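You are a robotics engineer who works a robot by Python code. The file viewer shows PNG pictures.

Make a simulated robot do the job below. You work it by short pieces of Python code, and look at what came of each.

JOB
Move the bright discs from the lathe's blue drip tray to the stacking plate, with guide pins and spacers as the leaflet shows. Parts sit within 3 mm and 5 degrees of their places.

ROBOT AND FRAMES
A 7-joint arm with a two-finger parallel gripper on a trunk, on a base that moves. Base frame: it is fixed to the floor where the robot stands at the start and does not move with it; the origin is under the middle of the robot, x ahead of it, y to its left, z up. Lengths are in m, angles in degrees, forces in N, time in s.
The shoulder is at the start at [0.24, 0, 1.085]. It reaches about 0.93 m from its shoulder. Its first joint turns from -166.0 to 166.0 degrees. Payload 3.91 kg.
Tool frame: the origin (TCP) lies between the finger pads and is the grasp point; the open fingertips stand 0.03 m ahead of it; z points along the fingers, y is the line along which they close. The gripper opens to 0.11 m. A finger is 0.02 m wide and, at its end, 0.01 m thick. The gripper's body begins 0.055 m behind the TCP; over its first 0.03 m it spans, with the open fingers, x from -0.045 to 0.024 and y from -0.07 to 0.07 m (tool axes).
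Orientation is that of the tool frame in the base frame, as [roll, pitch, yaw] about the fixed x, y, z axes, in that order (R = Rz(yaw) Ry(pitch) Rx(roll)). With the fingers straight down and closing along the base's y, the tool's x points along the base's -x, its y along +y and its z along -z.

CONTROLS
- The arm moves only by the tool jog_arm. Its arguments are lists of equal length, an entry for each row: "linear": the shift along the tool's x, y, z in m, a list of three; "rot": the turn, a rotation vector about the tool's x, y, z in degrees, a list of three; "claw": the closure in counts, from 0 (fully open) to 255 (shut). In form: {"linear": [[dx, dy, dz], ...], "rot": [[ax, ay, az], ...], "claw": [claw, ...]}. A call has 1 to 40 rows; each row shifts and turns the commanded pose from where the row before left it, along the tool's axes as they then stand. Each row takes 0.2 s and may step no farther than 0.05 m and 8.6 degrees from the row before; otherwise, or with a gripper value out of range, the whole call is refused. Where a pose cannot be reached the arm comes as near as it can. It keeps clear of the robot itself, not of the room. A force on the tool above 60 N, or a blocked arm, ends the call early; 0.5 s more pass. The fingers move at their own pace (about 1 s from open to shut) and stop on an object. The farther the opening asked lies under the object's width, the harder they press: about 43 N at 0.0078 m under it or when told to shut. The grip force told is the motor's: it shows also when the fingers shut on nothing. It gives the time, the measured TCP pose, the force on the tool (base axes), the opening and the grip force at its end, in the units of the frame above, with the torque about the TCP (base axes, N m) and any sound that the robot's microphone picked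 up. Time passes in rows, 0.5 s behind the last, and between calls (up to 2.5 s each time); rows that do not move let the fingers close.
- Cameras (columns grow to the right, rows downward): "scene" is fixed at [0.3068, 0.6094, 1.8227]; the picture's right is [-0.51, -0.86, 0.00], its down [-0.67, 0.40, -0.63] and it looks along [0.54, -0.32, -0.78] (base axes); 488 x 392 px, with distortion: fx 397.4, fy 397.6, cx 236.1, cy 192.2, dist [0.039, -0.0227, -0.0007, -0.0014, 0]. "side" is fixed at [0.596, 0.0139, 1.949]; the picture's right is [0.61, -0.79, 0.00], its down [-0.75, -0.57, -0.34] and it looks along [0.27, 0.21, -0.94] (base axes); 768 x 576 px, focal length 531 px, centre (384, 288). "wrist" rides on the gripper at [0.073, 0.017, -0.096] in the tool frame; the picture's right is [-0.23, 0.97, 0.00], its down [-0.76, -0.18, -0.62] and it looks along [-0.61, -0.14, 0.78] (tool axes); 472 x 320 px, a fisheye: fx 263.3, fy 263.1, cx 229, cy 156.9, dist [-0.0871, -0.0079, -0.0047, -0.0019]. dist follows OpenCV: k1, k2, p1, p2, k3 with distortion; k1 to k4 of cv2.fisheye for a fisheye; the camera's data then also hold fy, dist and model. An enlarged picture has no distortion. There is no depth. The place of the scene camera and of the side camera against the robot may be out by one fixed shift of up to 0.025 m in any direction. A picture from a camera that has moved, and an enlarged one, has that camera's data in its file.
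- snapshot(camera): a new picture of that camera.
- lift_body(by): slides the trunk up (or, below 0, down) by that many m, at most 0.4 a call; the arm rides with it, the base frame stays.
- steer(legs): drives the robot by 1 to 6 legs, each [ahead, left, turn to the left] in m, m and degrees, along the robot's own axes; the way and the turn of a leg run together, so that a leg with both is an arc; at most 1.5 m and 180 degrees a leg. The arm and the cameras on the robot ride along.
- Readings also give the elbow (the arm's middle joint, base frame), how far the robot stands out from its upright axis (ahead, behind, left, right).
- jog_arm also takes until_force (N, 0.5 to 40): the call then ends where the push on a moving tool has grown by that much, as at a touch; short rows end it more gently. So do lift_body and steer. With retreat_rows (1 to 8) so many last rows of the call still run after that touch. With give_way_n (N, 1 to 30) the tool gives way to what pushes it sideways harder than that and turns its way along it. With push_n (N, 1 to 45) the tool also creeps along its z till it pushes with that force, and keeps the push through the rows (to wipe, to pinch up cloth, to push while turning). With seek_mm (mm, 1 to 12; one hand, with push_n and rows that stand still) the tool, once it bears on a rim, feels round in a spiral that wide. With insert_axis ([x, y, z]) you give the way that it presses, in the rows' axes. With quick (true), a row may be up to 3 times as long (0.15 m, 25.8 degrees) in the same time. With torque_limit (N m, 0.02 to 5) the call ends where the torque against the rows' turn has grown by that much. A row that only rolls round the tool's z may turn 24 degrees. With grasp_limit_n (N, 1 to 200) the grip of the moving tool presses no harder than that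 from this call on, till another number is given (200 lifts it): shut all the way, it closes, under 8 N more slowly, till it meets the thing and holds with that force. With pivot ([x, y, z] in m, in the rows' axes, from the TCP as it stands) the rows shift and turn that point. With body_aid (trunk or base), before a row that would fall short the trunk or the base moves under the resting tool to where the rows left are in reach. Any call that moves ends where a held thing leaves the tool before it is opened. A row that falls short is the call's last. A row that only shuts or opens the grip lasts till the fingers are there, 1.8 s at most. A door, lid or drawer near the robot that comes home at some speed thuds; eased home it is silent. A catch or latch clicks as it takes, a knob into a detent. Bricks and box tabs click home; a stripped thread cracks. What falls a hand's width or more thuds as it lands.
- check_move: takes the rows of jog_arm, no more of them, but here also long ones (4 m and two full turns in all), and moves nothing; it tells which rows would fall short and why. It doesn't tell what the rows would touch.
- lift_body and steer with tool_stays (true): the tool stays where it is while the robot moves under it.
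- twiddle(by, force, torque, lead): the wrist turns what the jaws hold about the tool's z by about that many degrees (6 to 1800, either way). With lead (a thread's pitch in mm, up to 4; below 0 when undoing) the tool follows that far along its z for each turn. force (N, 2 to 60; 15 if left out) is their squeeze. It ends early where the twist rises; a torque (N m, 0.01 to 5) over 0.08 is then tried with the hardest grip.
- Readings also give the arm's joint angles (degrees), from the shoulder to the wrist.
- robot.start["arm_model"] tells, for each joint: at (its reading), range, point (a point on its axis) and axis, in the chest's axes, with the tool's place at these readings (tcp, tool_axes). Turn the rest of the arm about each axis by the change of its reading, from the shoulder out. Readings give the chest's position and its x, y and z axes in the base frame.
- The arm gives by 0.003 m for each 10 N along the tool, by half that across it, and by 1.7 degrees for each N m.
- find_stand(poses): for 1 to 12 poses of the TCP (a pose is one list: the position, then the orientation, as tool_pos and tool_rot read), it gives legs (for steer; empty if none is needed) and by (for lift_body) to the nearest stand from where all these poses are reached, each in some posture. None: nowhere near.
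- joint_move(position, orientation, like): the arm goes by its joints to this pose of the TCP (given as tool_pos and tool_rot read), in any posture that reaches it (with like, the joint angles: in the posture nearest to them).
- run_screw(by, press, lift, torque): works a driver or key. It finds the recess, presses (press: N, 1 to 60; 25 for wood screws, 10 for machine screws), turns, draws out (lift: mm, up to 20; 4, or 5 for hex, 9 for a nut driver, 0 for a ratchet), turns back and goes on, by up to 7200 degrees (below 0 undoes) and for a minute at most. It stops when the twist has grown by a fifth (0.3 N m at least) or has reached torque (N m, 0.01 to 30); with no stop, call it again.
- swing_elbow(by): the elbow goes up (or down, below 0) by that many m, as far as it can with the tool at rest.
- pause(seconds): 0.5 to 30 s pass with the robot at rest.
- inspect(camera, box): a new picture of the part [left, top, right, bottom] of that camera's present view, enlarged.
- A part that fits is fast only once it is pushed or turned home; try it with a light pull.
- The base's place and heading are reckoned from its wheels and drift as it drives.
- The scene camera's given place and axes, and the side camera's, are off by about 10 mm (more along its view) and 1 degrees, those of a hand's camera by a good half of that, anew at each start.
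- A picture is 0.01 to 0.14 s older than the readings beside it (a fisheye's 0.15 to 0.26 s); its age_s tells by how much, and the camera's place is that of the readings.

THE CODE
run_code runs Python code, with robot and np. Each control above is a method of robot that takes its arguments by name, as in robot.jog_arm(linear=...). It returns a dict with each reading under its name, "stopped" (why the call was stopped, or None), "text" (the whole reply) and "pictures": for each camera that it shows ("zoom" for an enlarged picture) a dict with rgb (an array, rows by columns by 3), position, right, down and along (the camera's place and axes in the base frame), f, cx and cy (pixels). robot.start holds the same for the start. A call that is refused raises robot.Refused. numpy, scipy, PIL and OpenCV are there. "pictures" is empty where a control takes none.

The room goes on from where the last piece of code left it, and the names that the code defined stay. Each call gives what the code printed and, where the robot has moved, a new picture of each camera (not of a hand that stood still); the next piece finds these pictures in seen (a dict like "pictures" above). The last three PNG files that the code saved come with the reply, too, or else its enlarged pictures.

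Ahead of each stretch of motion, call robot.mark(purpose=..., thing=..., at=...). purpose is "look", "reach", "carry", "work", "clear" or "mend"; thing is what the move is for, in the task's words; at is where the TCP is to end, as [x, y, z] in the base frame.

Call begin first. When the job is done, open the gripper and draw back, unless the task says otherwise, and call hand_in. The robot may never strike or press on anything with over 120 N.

Request:
begin()

```text
The code runs in /workdir/runs/start0.
t: 0.0
tool_pos: [0.3468, 0.3344, 1.1674]
tool_rot: [-180.0, 0.0, 180.0]
wrist_force: [-0.6, -0.1, -0.1]
wrist_torque: [0.01, -0.01, 0.0]
grip_width: 0.11
gripper_force: 0.1
joint angles: [-7.7, 112.5, -56.7, 113.5, -54.4, 108.2, -46.1]
elbow: [0.5566, 0.0743, 1.2416]
trunk travel left (down, up): [-0.6, 0.082]
robot x, y, heading: [0.0006, -0.0003, 0.0]
stands out: [0.634, 0.34, 0.404, 0.34]
chest position: [0.1393, 0.0004, 1.0852]
chest axes: [[1.0, 0.0, 0.0], [0.0, 1.0, 0.0], [0.0, 0.0, 1.0]]
at 0 s; pictures: scene, wrist, side
```

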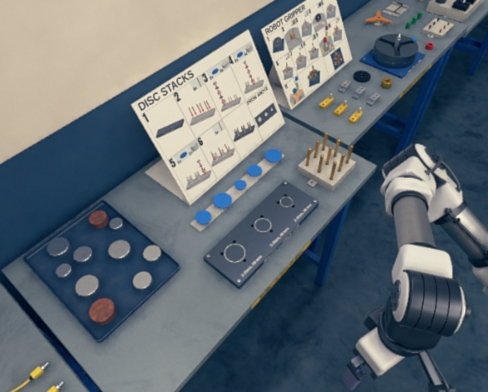

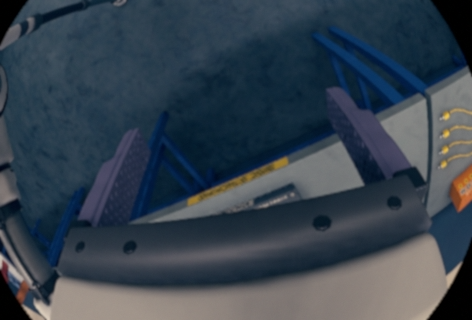

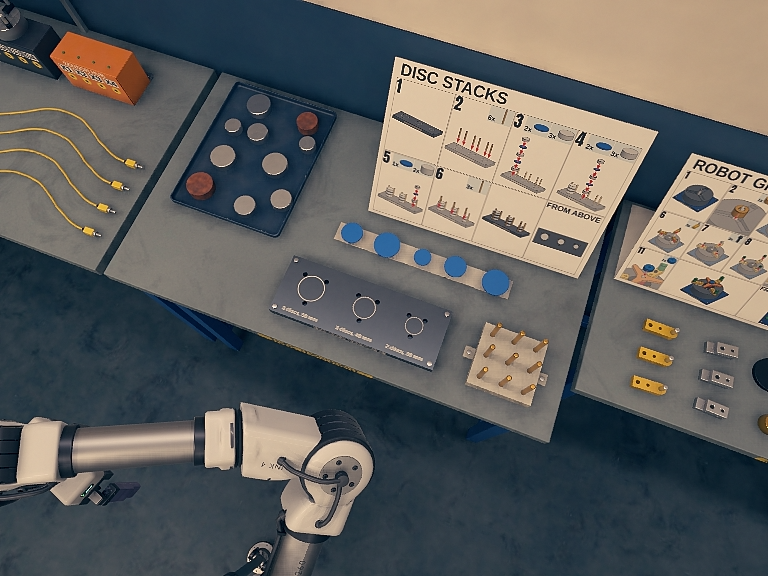

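```python
from PIL import Image
import cv2
print(robot.start.keys())
print(robot.start['arm_model'])
def save(p,n,scale=1):
    im=Image.fromarray(p['rgb'])
    if scale!=1: im=im.resize((int(im.width*scale),int(im.height*scale)),Image.LANCZOS)
    im.save(n)
r=robot.inspect(camera='side',box=[360,45,670,285])
print(r['text'])
z=r['pictures']['zoom']; print({k:v for k,v in z.items() if k!='rgb'}, z['rgb'].shape)
save(z,'leaf.png')
r=robot.inspect(camera='scene',box=[120,20,300,210]); save(r['pictures']['zoom'],'leaf2.png')
```

```text
dict_keys(['stopped', 'text', 't', 'tool_pos', 'tool_rot', 'wrist_force', 'wrist_torque', 'grip_width', 'gripper_force', 'joint angles', 'elbow', 'trunk travel left (down, up)', 'robot x, y, heading', 'stands out', 'chest position', 'chest axes', 'pictures', 'arm_model'])
{'at': [-7.65, 112.5, -56.71, 113.54, -54.37, 108.17, -46.13], 'range': [[-164.0, 164.0], [-66.0, 124.0], [-147.0, 147.0], [2.0, 147.0], [-164.0, 164.0], [-115.0, 115.0], [-172.0, 172.0]], 'point': [[0.1, 0.0, 0.1], [0.1, 0.0, 0.0], [0.1989, 0.0133, 0.0413], [0.4184, 0.0725, 0.1557], [0.3676, 0.1667, 0.2111], [0.2064, 0.3343, 0.2875], [0.2064, 0.3343, 0.2175]], 'axis': [[0.0, 0.0, -1.0], [0.1332, -0.9911, 0.0], [0.9157, 0.123, 0.3827], [-0.244, -0.5866, 0.7723], [-0.6586, 0.6848, 0.312], [-0.7207, -0.6932, 0.0001], [-0.0002, 0.0001, -1.0]], 'slides': [False, False, False, False, False, False, False], 'tcp': [0.2063, 0.3343, 0.0825], 'tool_axes': [[-1.0, -0.0002, 0.0002], [-0.0002, 1.0, 0.0001], [-0.0002, 0.0001, -1.0]]}
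2.40 times; it has an f, cx and cy of its own
{'position': array([0.596 , 0.0139, 1.949 ]), 'right': array([ 0.61  , -0.7924,  0.    ]), 'down': array([-0.7459, -0.5743, -0.3372]), 'along': array([ 0.2672,  0.2057, -0.9414]), 'f': 1274.8, 'cx': 69.6, 'cy': 583.2, 'age_s': 0.074} (576, 768, 3)
at 0 s; pictures: leaf.png, leaf2.png
```

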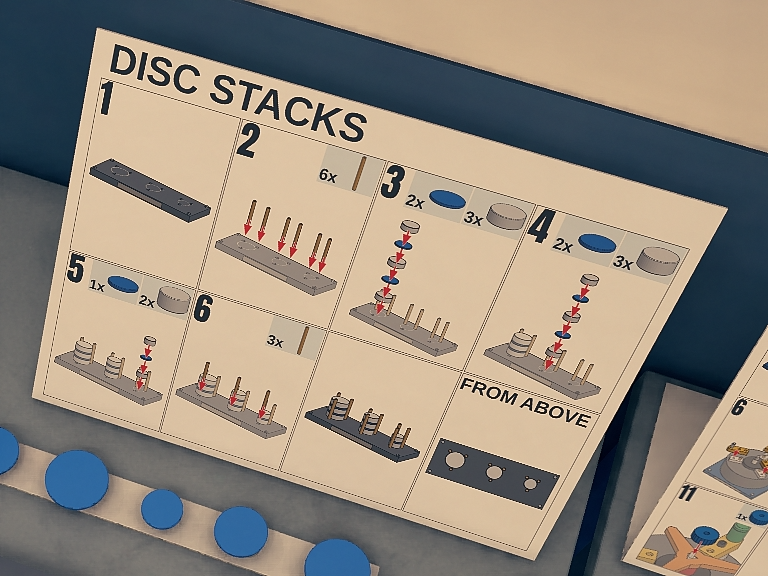

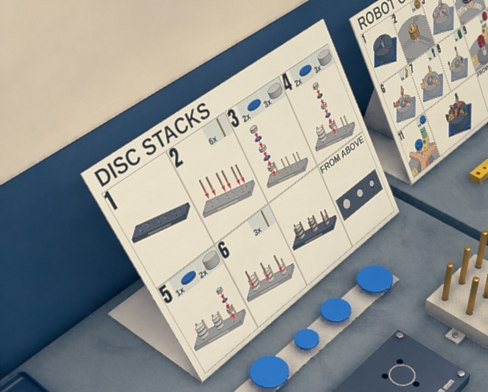

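```python
for i,b in enumerate([[435,85,565,185],[505,105,640,215],[370,140,500,235]]):
    r=robot.inspect(camera='side',box=b); save(r['pictures']['zoom'],f'l{i}.png')
```

```text
at 0 s; pictures: l0.png, l1.png, l2.png
```

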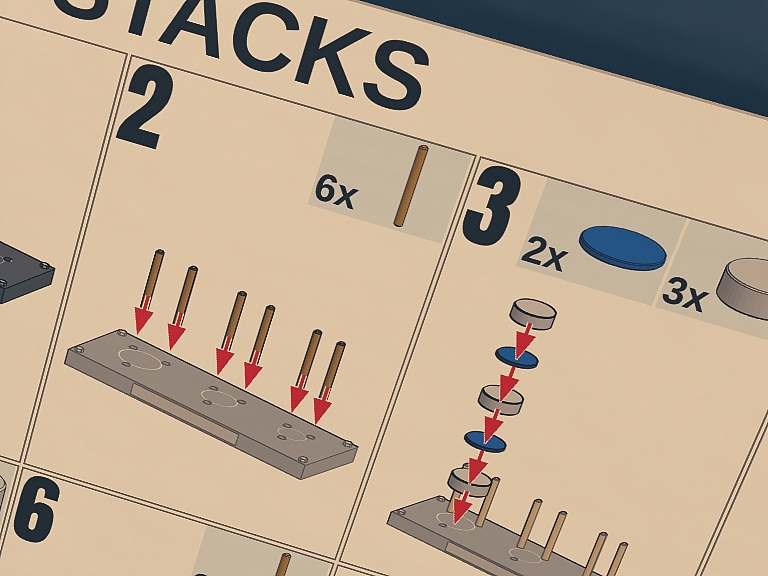

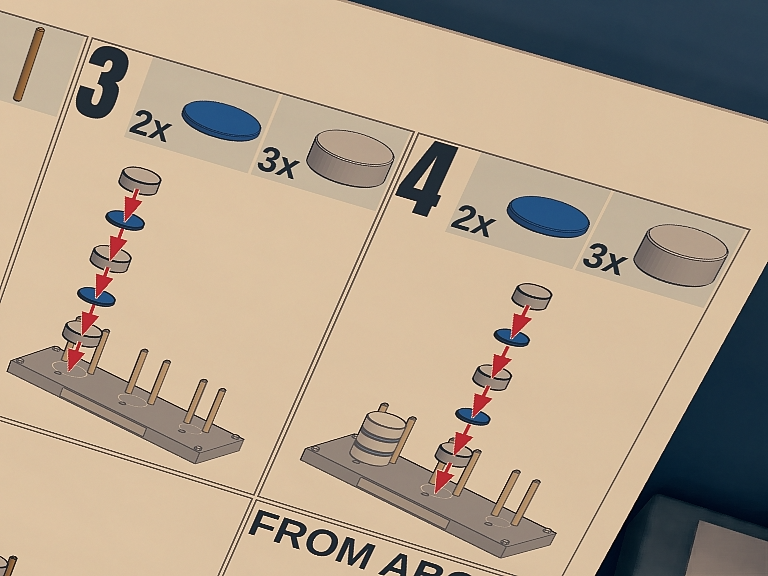

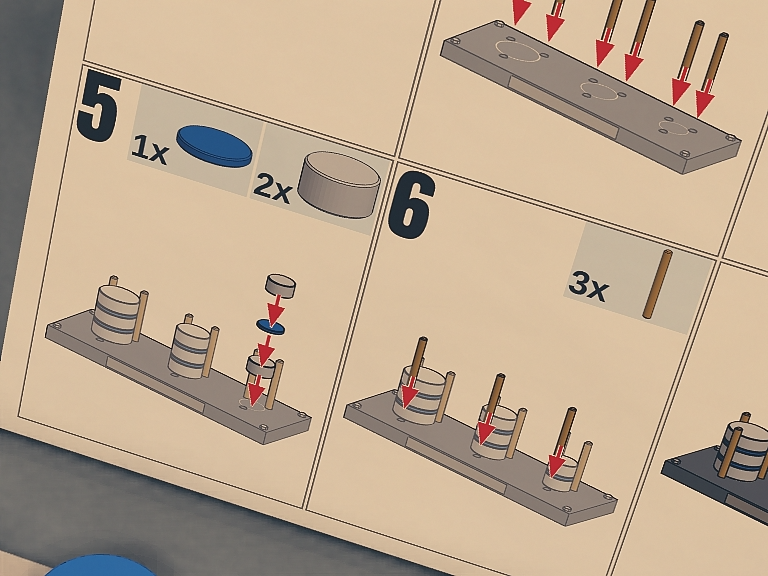

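```python
for i,b in enumerate([[475,185,600,280],[262,245,462,385],[455,310,570,415]]):
    r=robot.inspect(camera='side',box=b); save(r['pictures']['zoom'],f'l{i}.png')
```

```text
at 0 s; pictures: l0.png, l1.png, l2.png
```

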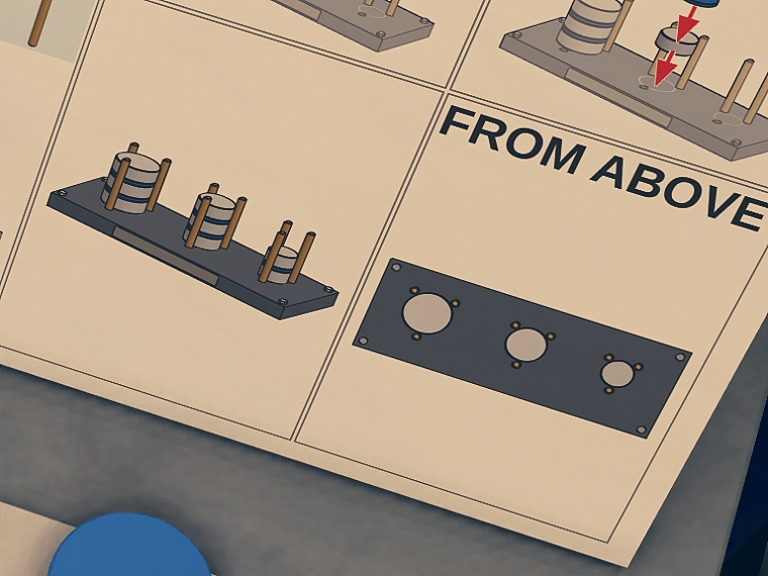

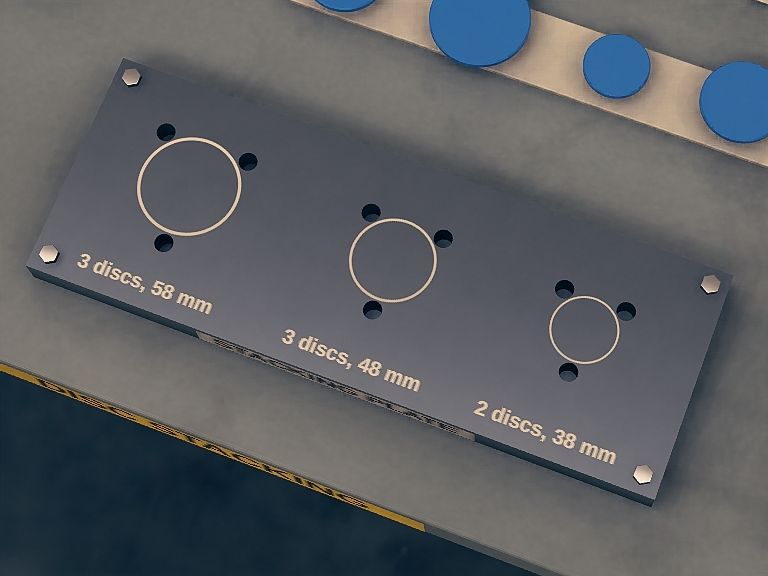

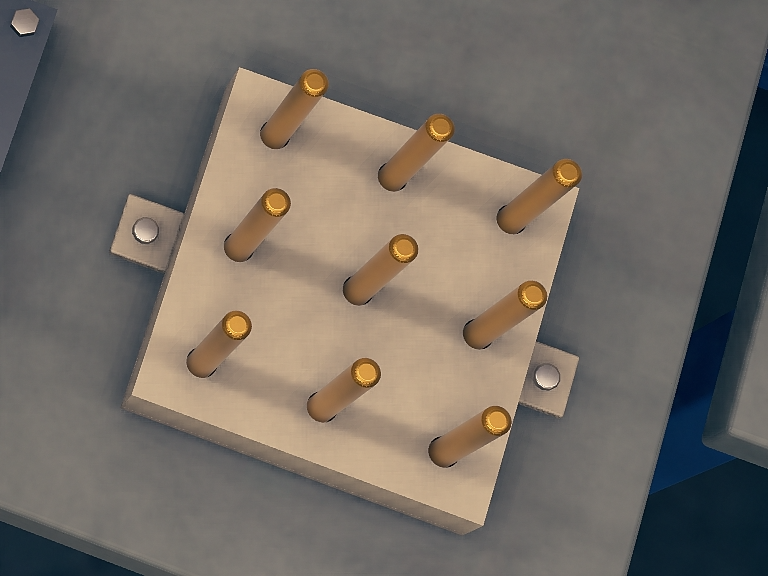

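```python
for i,(c,b) in enumerate([('side',[150,75,360,245]),('side',[325,200,525,320]),('scene',[15,190,195,350])]):
    r=robot.inspect(camera=c,box=b); save(r['pictures']['zoom'],f'l{i}.png',1 if c=='side' else 1.6)
```

```text
at 0 s; pictures: l0.png, l1.png, l2.png
```

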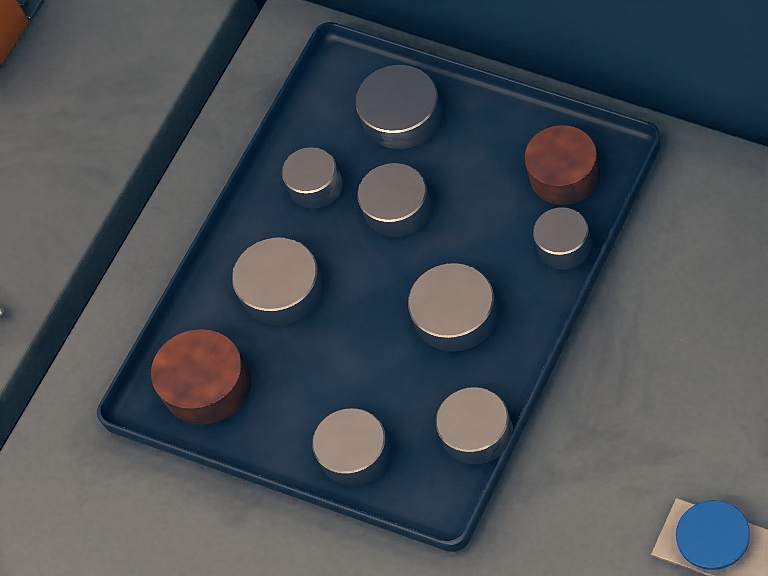

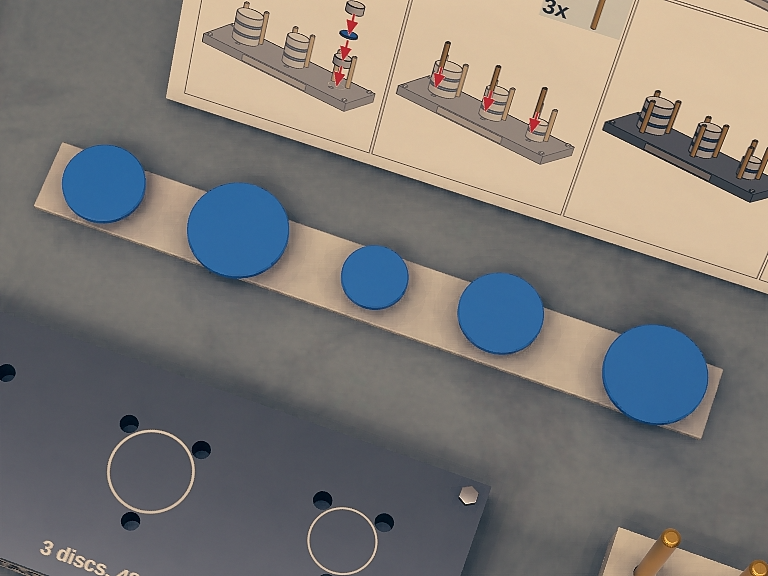

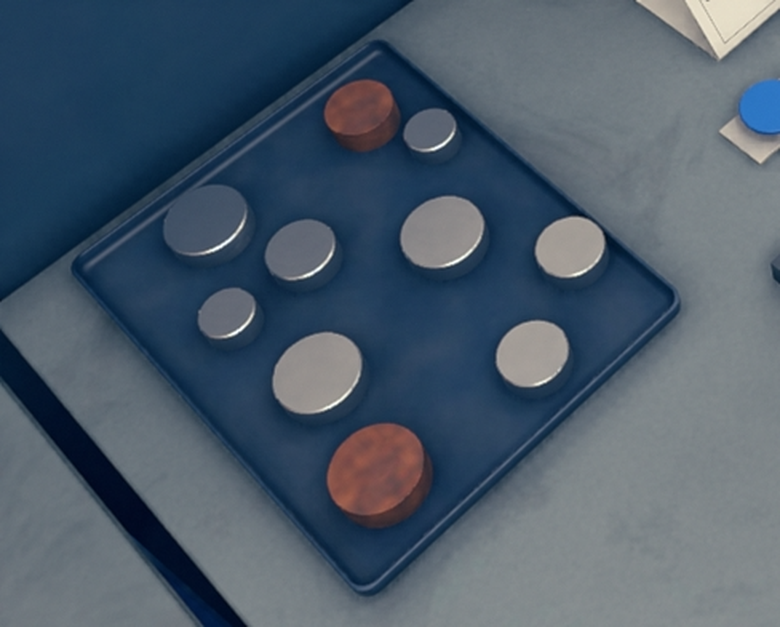

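```python
Z={}
def zoom(name,cam,box,scale=1,sv=True):
    r=robot.inspect(camera=cam,box=box); p=r['pictures']['zoom']; Z[name]=p
    if sv: save(p,name+'.png',scale)
    return p
for n in ['scene','side','wrist']:
    p=robot.start['pictures'][n]; print(n,{k:v for k,v in p.items() if k!='rgb'})
zoom('sc_plate','scene',[195,172,330,295],2)
zoom('sc_pins','scene',[285,125,365,195],2)
zoom('sc_sp','scene',[185,140,295,235],2)
for k in Z: print(k,{a:v for a,v in Z[k].items() if a!='rgb'},Z[k]['rgb'].shape)
```

```text
scene {'position': array([0.3068, 0.6094, 1.8227]), 'right': array([-0.5081, -0.8613,  0.    ]), 'down': array([-0.6708,  0.3958, -0.6272]), 'along': array([ 0.5402, -0.3187, -0.7788]), 'f': 397.4, 'cx': 236.1, 'cy': 192.2, 'fy': 397.6, 'dist': array([ 0.039 , -0.0227, -0.0007, -0.0014,  0.    ]), 'model': 'radial', 'age_s': 0.087}
side {'position': array([0.596 , 0.0139, 1.949 ]), 'right': array([ 0.61  , -0.7924,  0.    ]), 'down': array([-0.7459, -0.5743, -0.3372]), 'along': array([ 0.2672,  0.2057, -0.9414]), 'f': 531.2, 'cx': 384.0, 'cy': 288.0, 'age_s': 0.074}
wrist {'position': array([0.2733, 0.3499, 1.2652]), 'right': array([ 0.2266,  0.974 , -0.001 ]), 'down': array([ 0.7616, -0.1765,  0.6235]), 'along': array([ 0.6072, -0.1421, -0.7818]), 'f': 263.3, 'cx': 229.0, 'cy': 156.9, 'fy': 263.1, 'dist': array([-0.0871, -0.0079, -0.0047, -0.0019]), 'model': 'fisheye', 'age_s': 0.253}
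sc_plate {'position': array([0.3068, 0.6094, 1.8227]), 'right': array([-0.5081, -0.8613,  0.    ]), 'down': array([-0.6708,  0.3958, -0.6272]), 'along': array([ 0.5402, -0.3187, -0.7788]), 'f': 1267.9, 'cx': 159.9, 'cy': 64.4, 'age_s': 0.087} (392, 488, 3)
sc_pins {'position': array([0.3068, 0.6094, 1.8227]), 'right': array([-0.5081, -0.8613,  0.    ]), 'down': array([-0.6708,  0.3958, -0.6272]), 'along': array([ 0.5402, -0.3187, -0.7788]), 'f': 2226.4, 'cx': -253.2, 'cy': 375.8, 'age_s': 0.087} (392, 488, 3)
sc_sp {'position': array([0.3068, 0.6094, 1.8227]), 'right': array([-0.5081, -0.8613,  0.    ]), 'down': array([-0.6708,  0.3958, -0.6272]), 'along': array([ 0.5402, -0.3187, -0.7788]), 'f': 1641.1, 'cx': 227.7, 'cy': 215.1, 'age_s': 0.087} (392, 488, 3)
at 0 s; pictures: sc_plate.png, sc_pins.png, sc_sp.png
```

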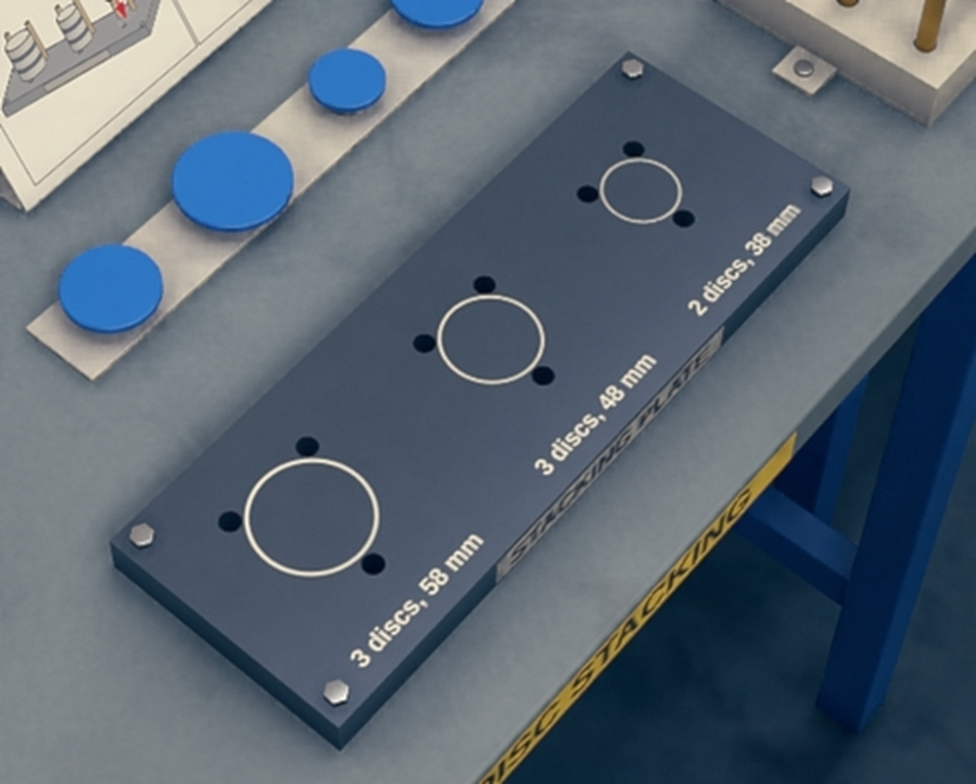

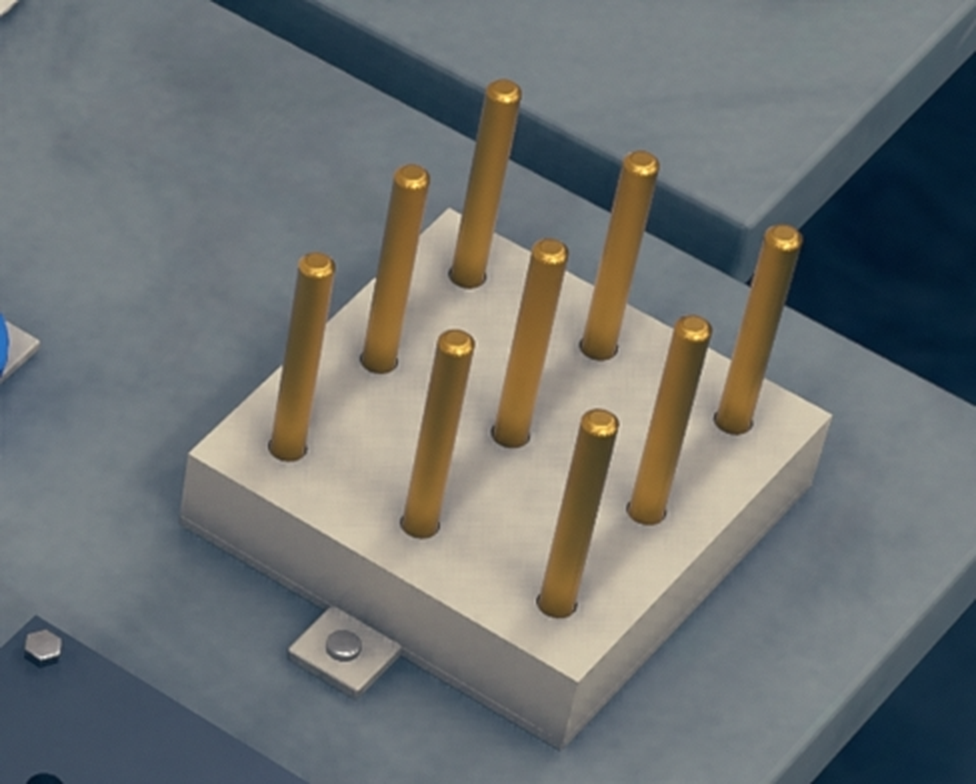

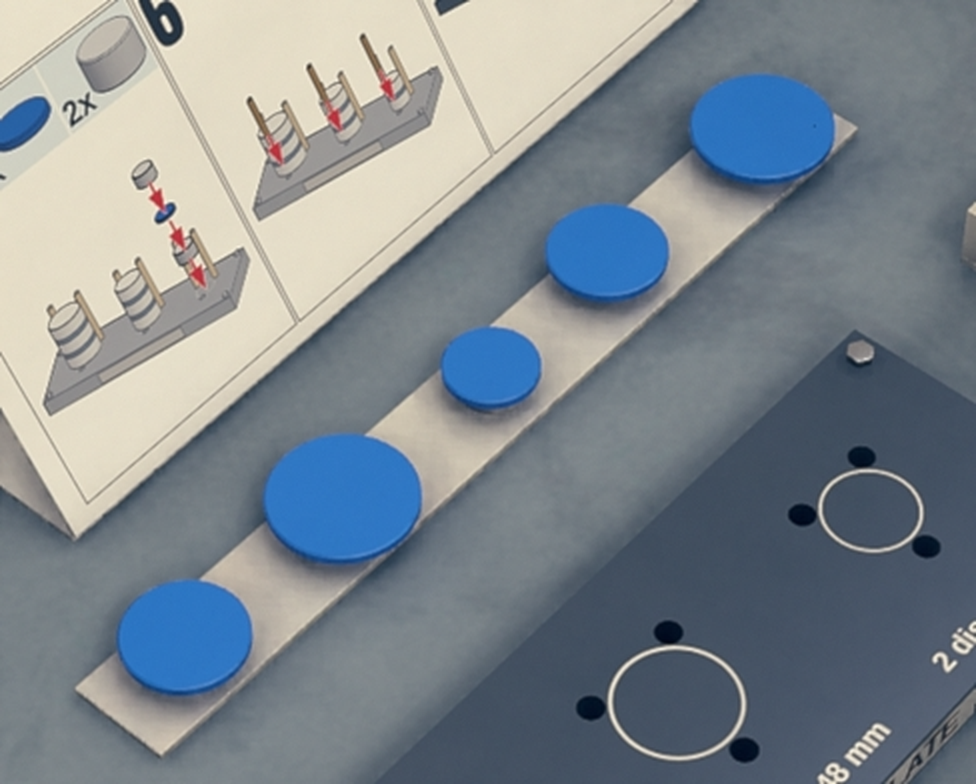

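```python
zoom('sd_plate','side',[262,245,462,385],sv=False)
zoom('sd_pins','side',[455,310,570,415],sv=False)
zoom('sd_tray','side',[150,75,360,245],sv=False)
zoom('sd_sp','side',[325,200,525,320],sv=False)
zoom('sc_tray','scene',[15,190,195,350],sv=False)
from scipy.spatial.transform import Rotation as Rot
from scipy.optimize import least_squares
def camR(p):
    M=np.array([p['right'],p['down'],p['along']]).T
    u,s,vt=np.linalg.svd(M); return u@vt
def ray(p,u,v):
    d=camR(p)@np.array([(u-p['cx'])/p['f'],(v-p['cy'])/p['f'],1]); return np.array(p['position']),d/np.linalg.norm(d)
def tri(rays):
    A=np.zeros((3,3));b=np.zeros(3)
    for o,d in rays:
        M=np.eye(3)-np.outer(d,d);A+=M;b+=M@o
    x=np.linalg.solve(A,b)
    return x,[np.linalg.norm((np.eye(3)-np.outer(d,d))@(x-o)) for o,d in rays]
s2=lambda u,v,s=2:((u+.5)/s-.5,(v+.5)/s-.5)
obs={}
def add(n,a,pa,b,pb,s=2): obs[n]=[(a,pa),(b,s2(*pb,s))]
for n,pa,pb in [('A1',(166,132),(230,521)),('A2',(248,161),(307,446)),('A3',(164,243),(373,564)),
 ('B1',(371,212),(424,343)),('B2',(443,238),(484,285)),('B3',(372,310),(543,376)),
 ('C1',(564,289),(587,194)),('C2',(626,311),(633,149)),('C3',(568,372),(683,218)),
 ('pc1',(123,58),(111,545)),('pc2',(732,276),(628,52)),('pc3',(656,499),(850,189)),('pc4',(26,265),(341,730))]:
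    add(n,'sd_plate',pa,'sc_plate',pb)
for n,pa,pb in [('P00',(314,82),(316,263)),('P01',(440,127),(412,174)),('P02',(567,172),(504,89)),
 ('P10',(276,201),(456,340)),('P11',(403,247),(549,249)),('P12',(532,293),(641,161)),
 ('P20',(237,324),(600,420)),('P21',(366,371),(693,326)),('P22',(497,419),(784,235)),
 ('bc1',(239,67),(190,453)),('bc2',(579,187),(449,208)),('bc3',(484,525),(832,416)),('bc4',(132,396),(579,682))]:
    add(n,'sd_pins',pa,'sc_pins',pb)
for n,pa,pb in [('S0',(104,183),(185,634)),('S1',(238,229),(343,496)),('S2',(375,276),(491,365)),('S3',(501,312),(607,250)),('S4',(655,373),(763,126)),
  ('sc1',(62,142),(76,688)),('sc4',(35,206),(162,752))]:
    add(n,'sd_sp',pa,'sc_sp',pb)
for n,pa,pb in [('D0',(397,98),(206,220)),('D1',(309,170),(227,312)),('D2',(392,192),(301,250)),('D3',(561,230),(430,131)),('D4',(275,274),(317,373)),('D5',(451,300),(443,232)),('D6',(349,440),(532,353)),('D7',(472,419),(570,246)),('R0',(561,153),(359,108)),('R1',(197,368),(378,469))]:
    add(n,'sd_tray',pa,'sc_tray',pb,1.6)
P0={}
for n,o in obs.items():
    x,e=tri([ray(Z[a],*uv) for a,uv in o]); P0[n]=x; print(n,x.round(4),np.round(e,4))
```

```text
A1 [0.7973 0.3797 0.9129] [0.0178 0.0178]
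A2 [0.8118 0.334  0.9129] [0.0174 0.0174]
A3 [0.7488 0.3397 0.9142] [0.0171 0.0171]
B1 [0.8302 0.2638 0.9129] [0.0166 0.0166]
B2 [0.8425 0.2246 0.9128] [0.0163 0.0163]
B3 [0.7881 0.2296 0.9146] [0.016 0.016]
C1 [0.8598 0.157  0.9134] [0.0153 0.0153]
C2 [0.8703 0.1241 0.9135] [0.015 0.015]
C3 [0.825  0.1286 0.9151] [0.0148 0.0148]
pc1 [0.8154 0.4268 0.91  ] [0.0193 0.0193]
pc2 [0.9207 0.0912 0.9118] [0.0148 0.0148]
pc3 [0.7996 0.0538 0.9146] [0.0143 0.0143]
pc4 [0.6936 0.3889 0.9152] [0.0182 0.0182]
P00 [0.9296 0.0016 0.991 ] [0.0127 0.0127]
P01 [ 0.9425 -0.0406  0.9917] [0.0122 0.0122]
P02 [ 0.9556 -0.0826  0.9921] [0.0119 0.0119]
P10 [ 0.8869 -0.011   0.9928] [0.0125 0.0125]
P11 [ 0.9001 -0.0529  0.993 ] [0.0119 0.0119]
P12 [ 0.9131 -0.0949  0.9936] [0.0117 0.0117]
P20 [ 0.8444 -0.0236  0.9942] [0.0122 0.0122]
P21 [ 0.8575 -0.0656  0.9945] [0.0118 0.0118]
P22 [ 0.8706 -0.1077  0.995 ] [0.0115 0.0115]
bc1 [0.9413 0.0252 0.9208] [0.0144 0.0144]
bc2 [ 0.9797 -0.0962  0.9212] [0.0132 0.0132]
bc3 [ 0.857  -0.1326  0.9248] [0.0124 0.0124]
bc4 [ 0.8188 -0.0115  0.9244] [0.0133 0.0133]
S0 [0.9338 0.3645 0.9044] [0.0184 0.0184]
S1 [0.9578 0.288  0.9046] [0.0178 0.0178]
S2 [0.9822 0.2113 0.9047] [0.0169 0.0169]
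S3 [1.0078 0.1442 0.9047] [0.0162 0.0162]
S4 [1.0298 0.0578 0.906 ] [0.0153 0.0153]
sc1 [0.9431 0.4039 0.8905] [0.0195 0.0195]
sc4 [0.9028 0.3907 0.8919] [0.0187 0.0187]
D0 [1.0577 0.7463 0.8997] [0.0249 0.0249]
D1 [0.9756 0.7522 0.9037] [0.0238 0.0238]
D2 [0.9974 0.6961 0.9026] [0.0237 0.0237]
D3 [1.0459 0.5863 0.9017] [0.0226 0.0226]
D4 [0.9009 0.7139 0.9048] [0.0229 0.0229]
D5 [0.9582 0.6075 0.9051] [0.0221 0.0221]
D6 [0.8391 0.5893 0.9093] [0.0207 0.0207]
D7 [0.8998 0.537  0.9086] [0.0203 0.0203]
R0 [1.0912 0.6241 0.9041] [0.0239 0.0239]
R1 [0.8151 0.7004 0.9124] [0.0228 0.0228]
at 0 s; pictures: 018_zoom.png, 019_zoom.png, 020_zoom.png
```

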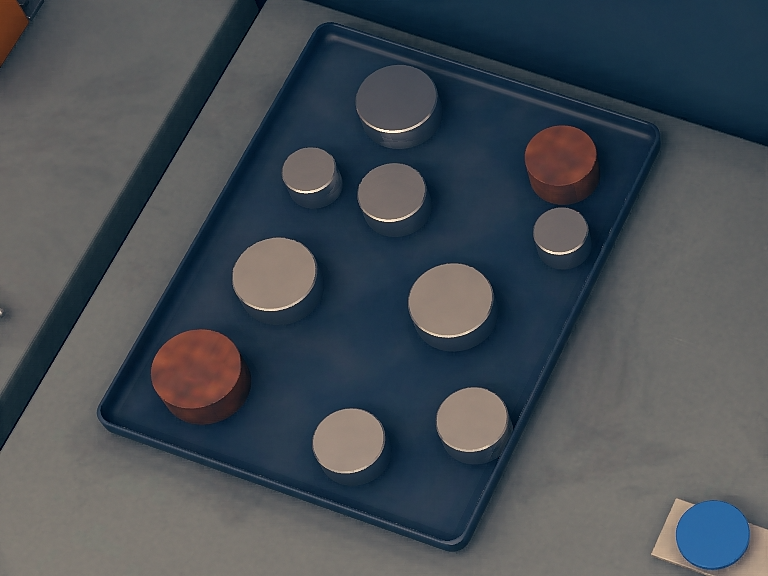

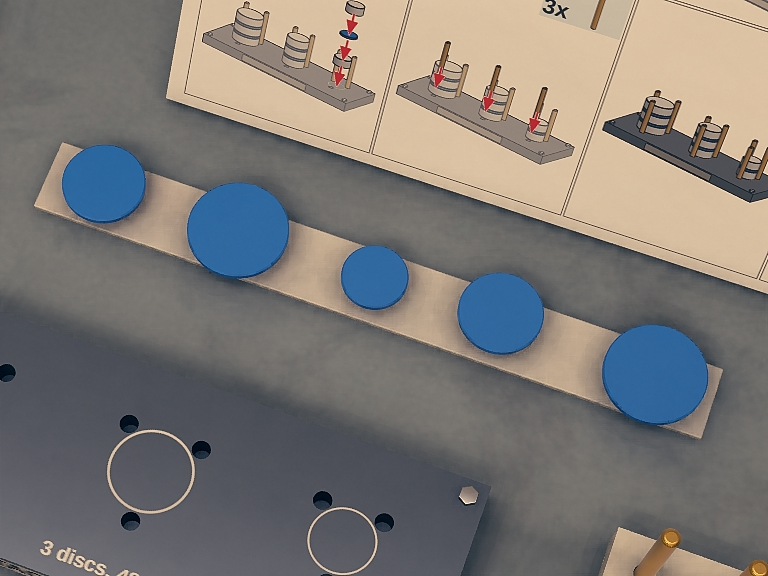

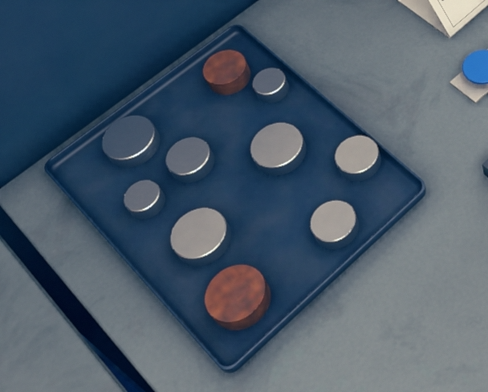

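```python
NOM={c:dict(pos=np.array(robot.start['pictures'][c]['position']),R=camR(robot.start['pictures'][c])) for c in ['scene','side']}
def camof(name): return 'side' if name.startswith('sd') else 'scene'
def nrm(p,uv): return np.array([(uv[0]-p['cx'])/p['f'],(uv[1]-p['cy'])/p['f']])
names=list(obs)
groups={'plate':['A1','A2','A3','B1','B2','B3','C1','C2','C3','pc1','pc2','pc3','pc4'],'pin':[n for n in names if n[0]=='P'],'blk':['bc1','bc2','bc3','bc4'],'sp':['S0','S1','S2','S3','S4'],'disc':[f'D{i}' for i in range(8)]}
def unpack(x):
    C={}
    for i,c in enumerate(['scene','side']):
        C[c]=dict(pos=NOM[c]['pos']+x[6*i:6*i+3],R=Rot.from_rotvec(x[6*i+3:6*i+6]).as_matrix()@NOM[c]['R'])
    return C,dict(zip(names,x[12:].reshape(-1,3)))
def res(x):
    C,P=unpack(x); r=[]
    for n,o in obs.items():
        for a,uv in o:
            c=C[camof(a)]; q=c['R'].T@(P[n]-c['pos']); r+=list((q[:2]/q[2]-nrm(Z[a],uv))*Z[a]['f']/1.0)
    for g,l in groups.items():
        z=np.array([P[n][2] for n in l]); r+=list((z-z.mean())/(0.0003 if g!='disc' else 0.001))
    r+=list(x[0:3]/0.012)+list(x[6:9]/0.012)+list(x[3:6]/0.014)+list(x[9:12]/0.014)
    return np.array(r)
x0=np.r_[np.zeros(12),np.concatenate([P0[n] for n in names])]
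s=least_squares(res,x0,loss='soft_l1'); CAM,P1=unpack(s.x)
print(s.cost,s.x[:12].round(4))
for n in names: print(n,P1[n].round(4))
zoom('sc_grip','scene',[335,300,455,392],2)
zoom('sd_grip','side',[30,440,160,535])
save(robot.inspect(camera='wrist',box=[0,0,472,320])['pictures']['zoom'],'w.png',2)
```

```text
9.216601853546582 [-0.0013  0.0004  0.0068  0.0213 -0.0133 -0.0079  0.0013 -0.0004 -0.0068
 -0.0049  0.0138  0.0066]
A1 [0.7982 0.3851 0.9018]
A2 [0.8127 0.339  0.9018]
A3 [0.7495 0.3447 0.9018]
B1 [0.8309 0.2682 0.9018]
B2 [0.8432 0.2287 0.9018]
B3 [0.7889 0.2336 0.9018]
C1 [0.8604 0.1606 0.9018]
C2 [0.8708 0.1275 0.9018]
C3 [0.8258 0.1317 0.9018]
pc1 [0.8162 0.4323 0.9017]
pc2 [0.9208 0.0946 0.9017]
pc3 [0.8    0.0562 0.9017]
pc4 [0.6946 0.3945 0.9017]
P00 [0.929  0.0043 0.9823]
P01 [ 0.942  -0.0381  0.9824]
P02 [ 0.9551 -0.0803  0.9823]
P10 [ 0.8868 -0.0088  0.9824]
P11 [ 0.9    -0.0509  0.9823]
P12 [ 0.9132 -0.0932  0.9824]
P20 [ 0.8446 -0.0219  0.9824]
P21 [ 0.8578 -0.0641  0.9824]
P22 [ 0.871  -0.1066  0.9824]
bc1 [0.9418 0.0283 0.9097]
bc2 [ 0.9801 -0.0938  0.9097]
bc3 [ 0.858  -0.132   0.9096]
bc4 [ 0.8196 -0.0098  0.9097]
S0 [0.9339 0.3696 0.8975]
S1 [0.9577 0.2928 0.8975]
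S2 [0.9819 0.2157 0.8975]
S3 [1.0072 0.1484 0.8975]
S4 [1.0295 0.0617 0.8975]
sc1 [0.9434 0.4094 0.8836]
sc4 [0.9033 0.3961 0.8838]
D0 [1.056  0.7516 0.9005]
D1 [0.9754 0.7591 0.9008]
D2 [0.9969 0.7022 0.9006]
D3 [1.0445 0.5915 0.9005]
D4 [0.9012 0.7209 0.9005]
D5 [0.9584 0.6138 0.9007]
D6 [0.8402 0.5965 0.9008]
D7 [0.9005 0.5436 0.901 ]
R0 [1.0896 0.6294 0.904 ]
R1 [0.8166 0.709  0.9043]
at 0 s; pictures: sc_grip.png, sd_grip.png, w.png
```

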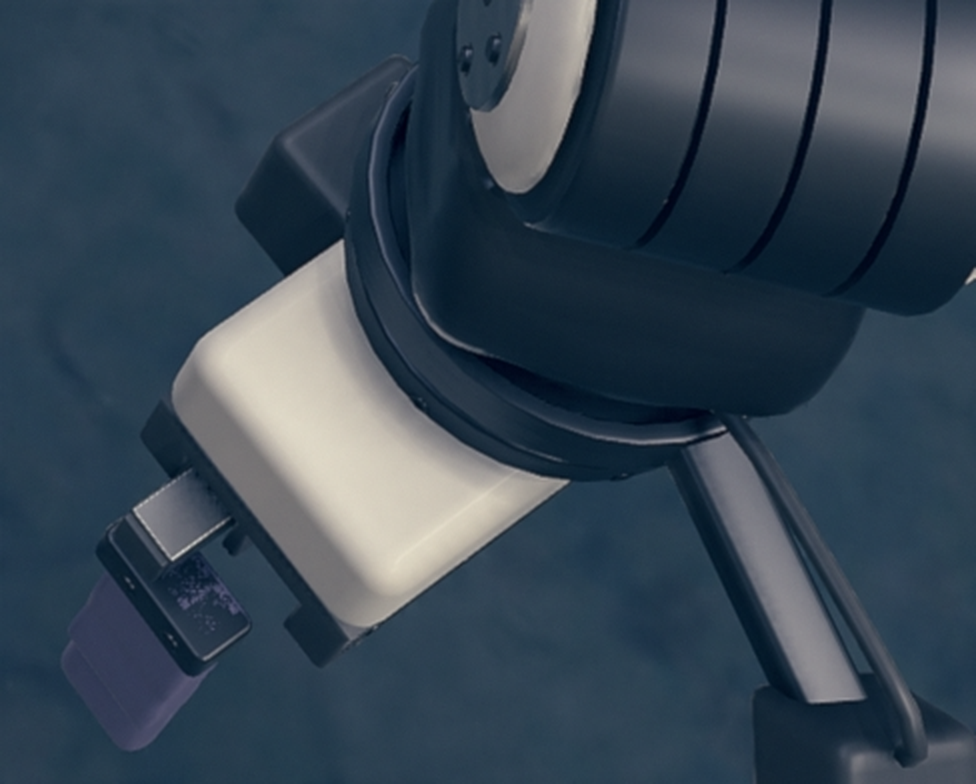

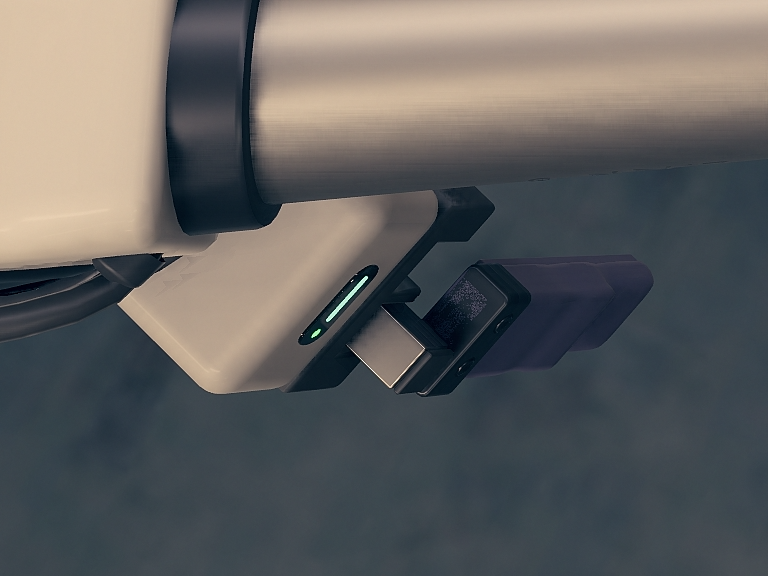

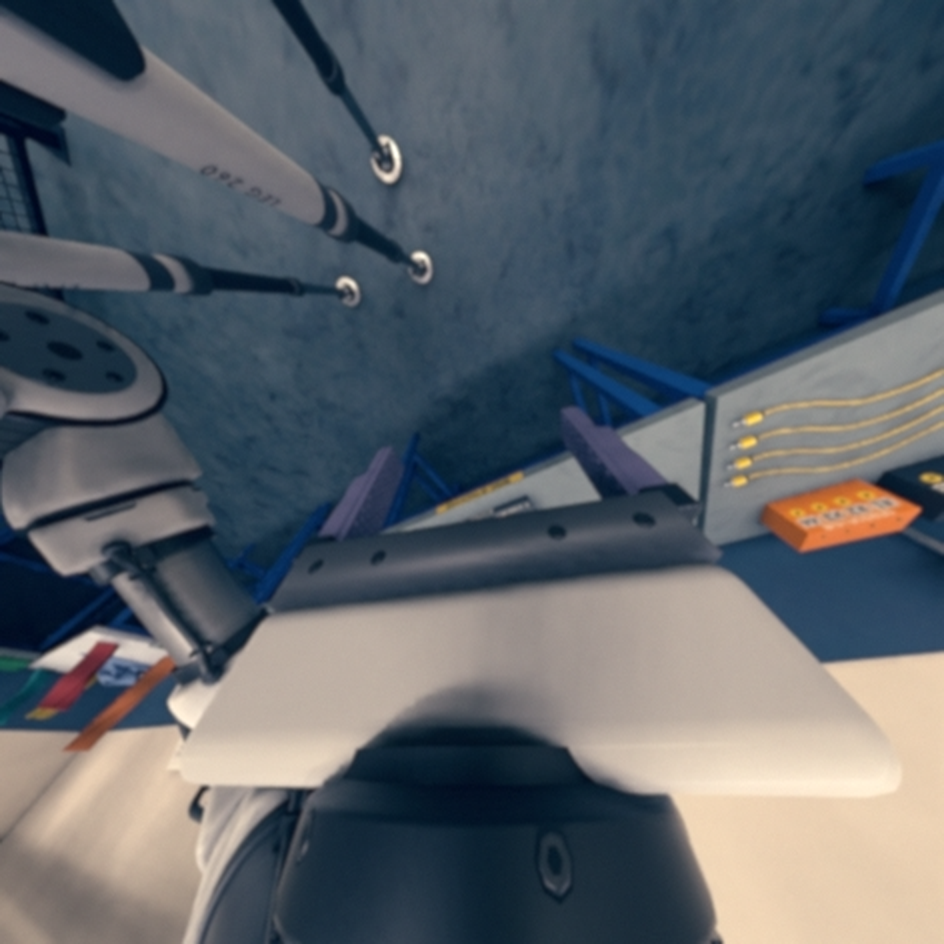

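```python
zoom('w_f1','wrist',[60,110,190,240],2)
zoom('w_f2','wrist',[305,75,435,205],2)
for k in ['w_f1','w_f2']: print(k,{a:v for a,v in Z[k].items() if a!='rgb'},Z[k]['rgb'].shape)
```

```text
w_f1 {'position': array([0.2733, 0.3499, 1.2652]), 'right': array([ 0.2266,  0.974 , -0.001 ]), 'down': array([ 0.7616, -0.1765,  0.6235]), 'along': array([ 0.6072, -0.1421, -0.7818]), 'f': 678.3, 'cx': 573.5, 'cy': 170.7, 'age_s': 0.253} (472, 472, 3)
w_f2 {'position': array([0.2733, 0.3499, 1.2652]), 'right': array([ 0.2266,  0.974 , -0.001 ]), 'down': array([ 0.7616, -0.1765,  0.6235]), 'along': array([ 0.6072, -0.1421, -0.7818]), 'f': 515.4, 'cx': -154.7, 'cy': 291.5, 'age_s': 0.253} (472, 472, 3)
at 0 s; pictures: w_f1.png, w_f2.png
```

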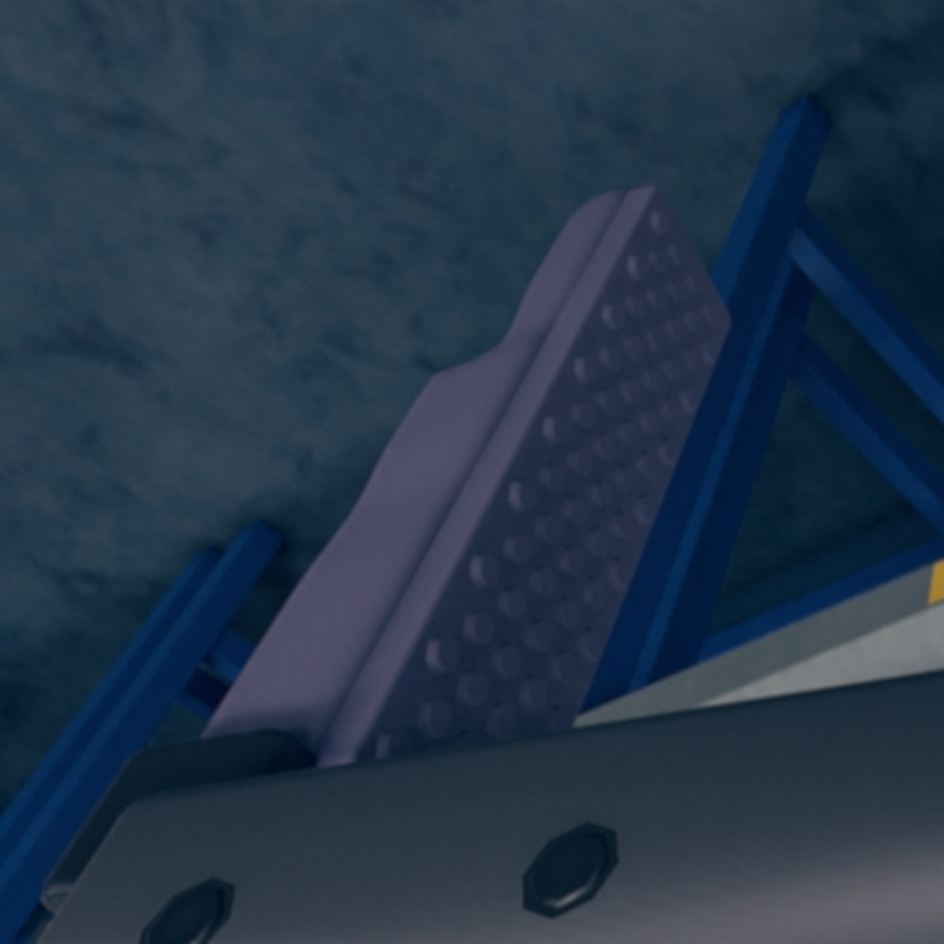

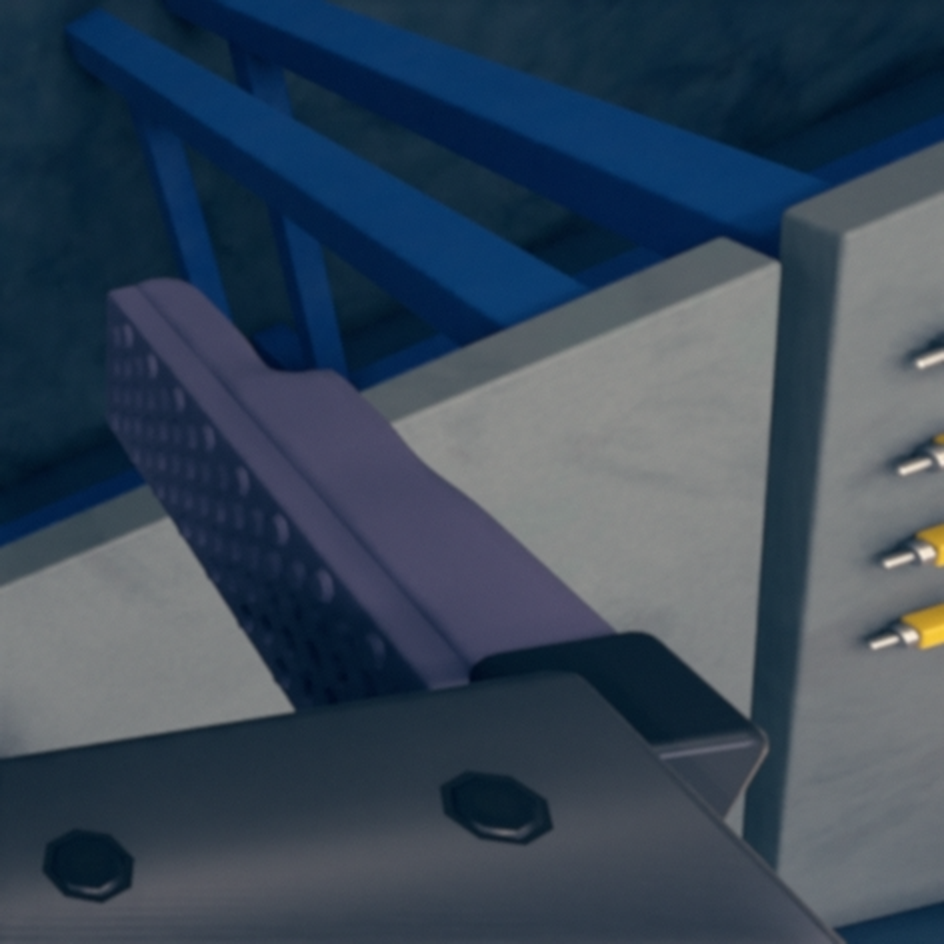

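```python
def Rrpy(r): return Rot.from_euler('xyz',r,degrees=True).as_matrix()
Rt=Rrpy(robot.start['tool_rot']); pt=np.array(robot.start['tool_pos'])
def toolpt(name,u,v,ax,val):
    o,d=ray(Z[name],*s2(u,v)); o=Rt.T@(o-pt); d=Rt.T@d
    return (o+d*(val-o[ax])/d[ax]).round(4)
for uv in [(655,184),(731,323),(356,763),(572,725),(510,465)]: print('f1',uv,toolpt('w_f1',*uv,1,-0.055))
for uv in [(108,293),(107,420),(428,688),(295,712)]: print('f2',uv,toolpt('w_f2',*uv,1,0.055))
for uv in [(655,184),(600,193),(510,340),(435,375),(350,520),(203,737)]: print('f1 side',uv,toolpt('w_f1',*uv,0,0.01))
for uv in [(108,293),(175,280),(270,365),(335,372),(430,465),(612,633),(650,633),(472,670)]: print('f2 side',uv,toolpt('w_f2',*uv,0,0.01))
p=Z['w_f1']; print(Rt.T@(p['position']-pt), Rt.T@camR(p))
```

```text
f1 (655, 184) [ 0.0088 -0.055   0.0289]
f1 (731, 323) [-0.0112 -0.055   0.0292]
f1 (356, 763) [ 0.008  -0.055  -0.0437]
f1 (572, 725) [-0.0111 -0.055  -0.0273]
f1 (510, 465) [ 0.0083 -0.055  -0.0148]
f2 (108, 293) [0.0101 0.055  0.0277]
f2 (107, 420) [-0.0083  0.055   0.027 ]
f2 (428, 688) [ 0.0112  0.055  -0.0448]
f2 (295, 712) [-0.0076  0.055  -0.0293]
f1 side (655, 184) [ 0.01   -0.0537  0.0265]
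f1 side (600, 193) [ 0.01   -0.0603  0.0271]
f1 side (510, 340) [ 0.01   -0.0607  0.0016]
f1 side (435, 375) [ 0.01   -0.0669 -0.0018]
f1 side (350, 520) [ 0.01   -0.0661 -0.0204]
f1 side (203, 737) [ 0.01   -0.067  -0.0411]
f2 side (108, 293) [0.01   0.0551 0.0278]
f2 side (175, 280) [0.01   0.0631 0.0276]
f2 side (270, 365) [0.01   0.0645 0.0036]
f2 side (335, 372) [ 0.01    0.0694 -0.0002]
f2 side (430, 465) [ 0.01    0.0692 -0.0183]
f2 side (612, 633) [ 0.01    0.0695 -0.0413]
f2 side (650, 633) [ 0.01    0.0716 -0.0419]
f2 side (472, 670) [ 0.01    0.0593 -0.0428]
[ 0.0735  0.0155 -0.0978] [[-0.22659018 -0.7615964  -0.60714728]
 [ 0.97398965 -0.17652173 -0.14207125]
 [ 0.00102626 -0.62354712  0.7817851 ]]
at 0 s; pictures: none, as the robot has not moved
```

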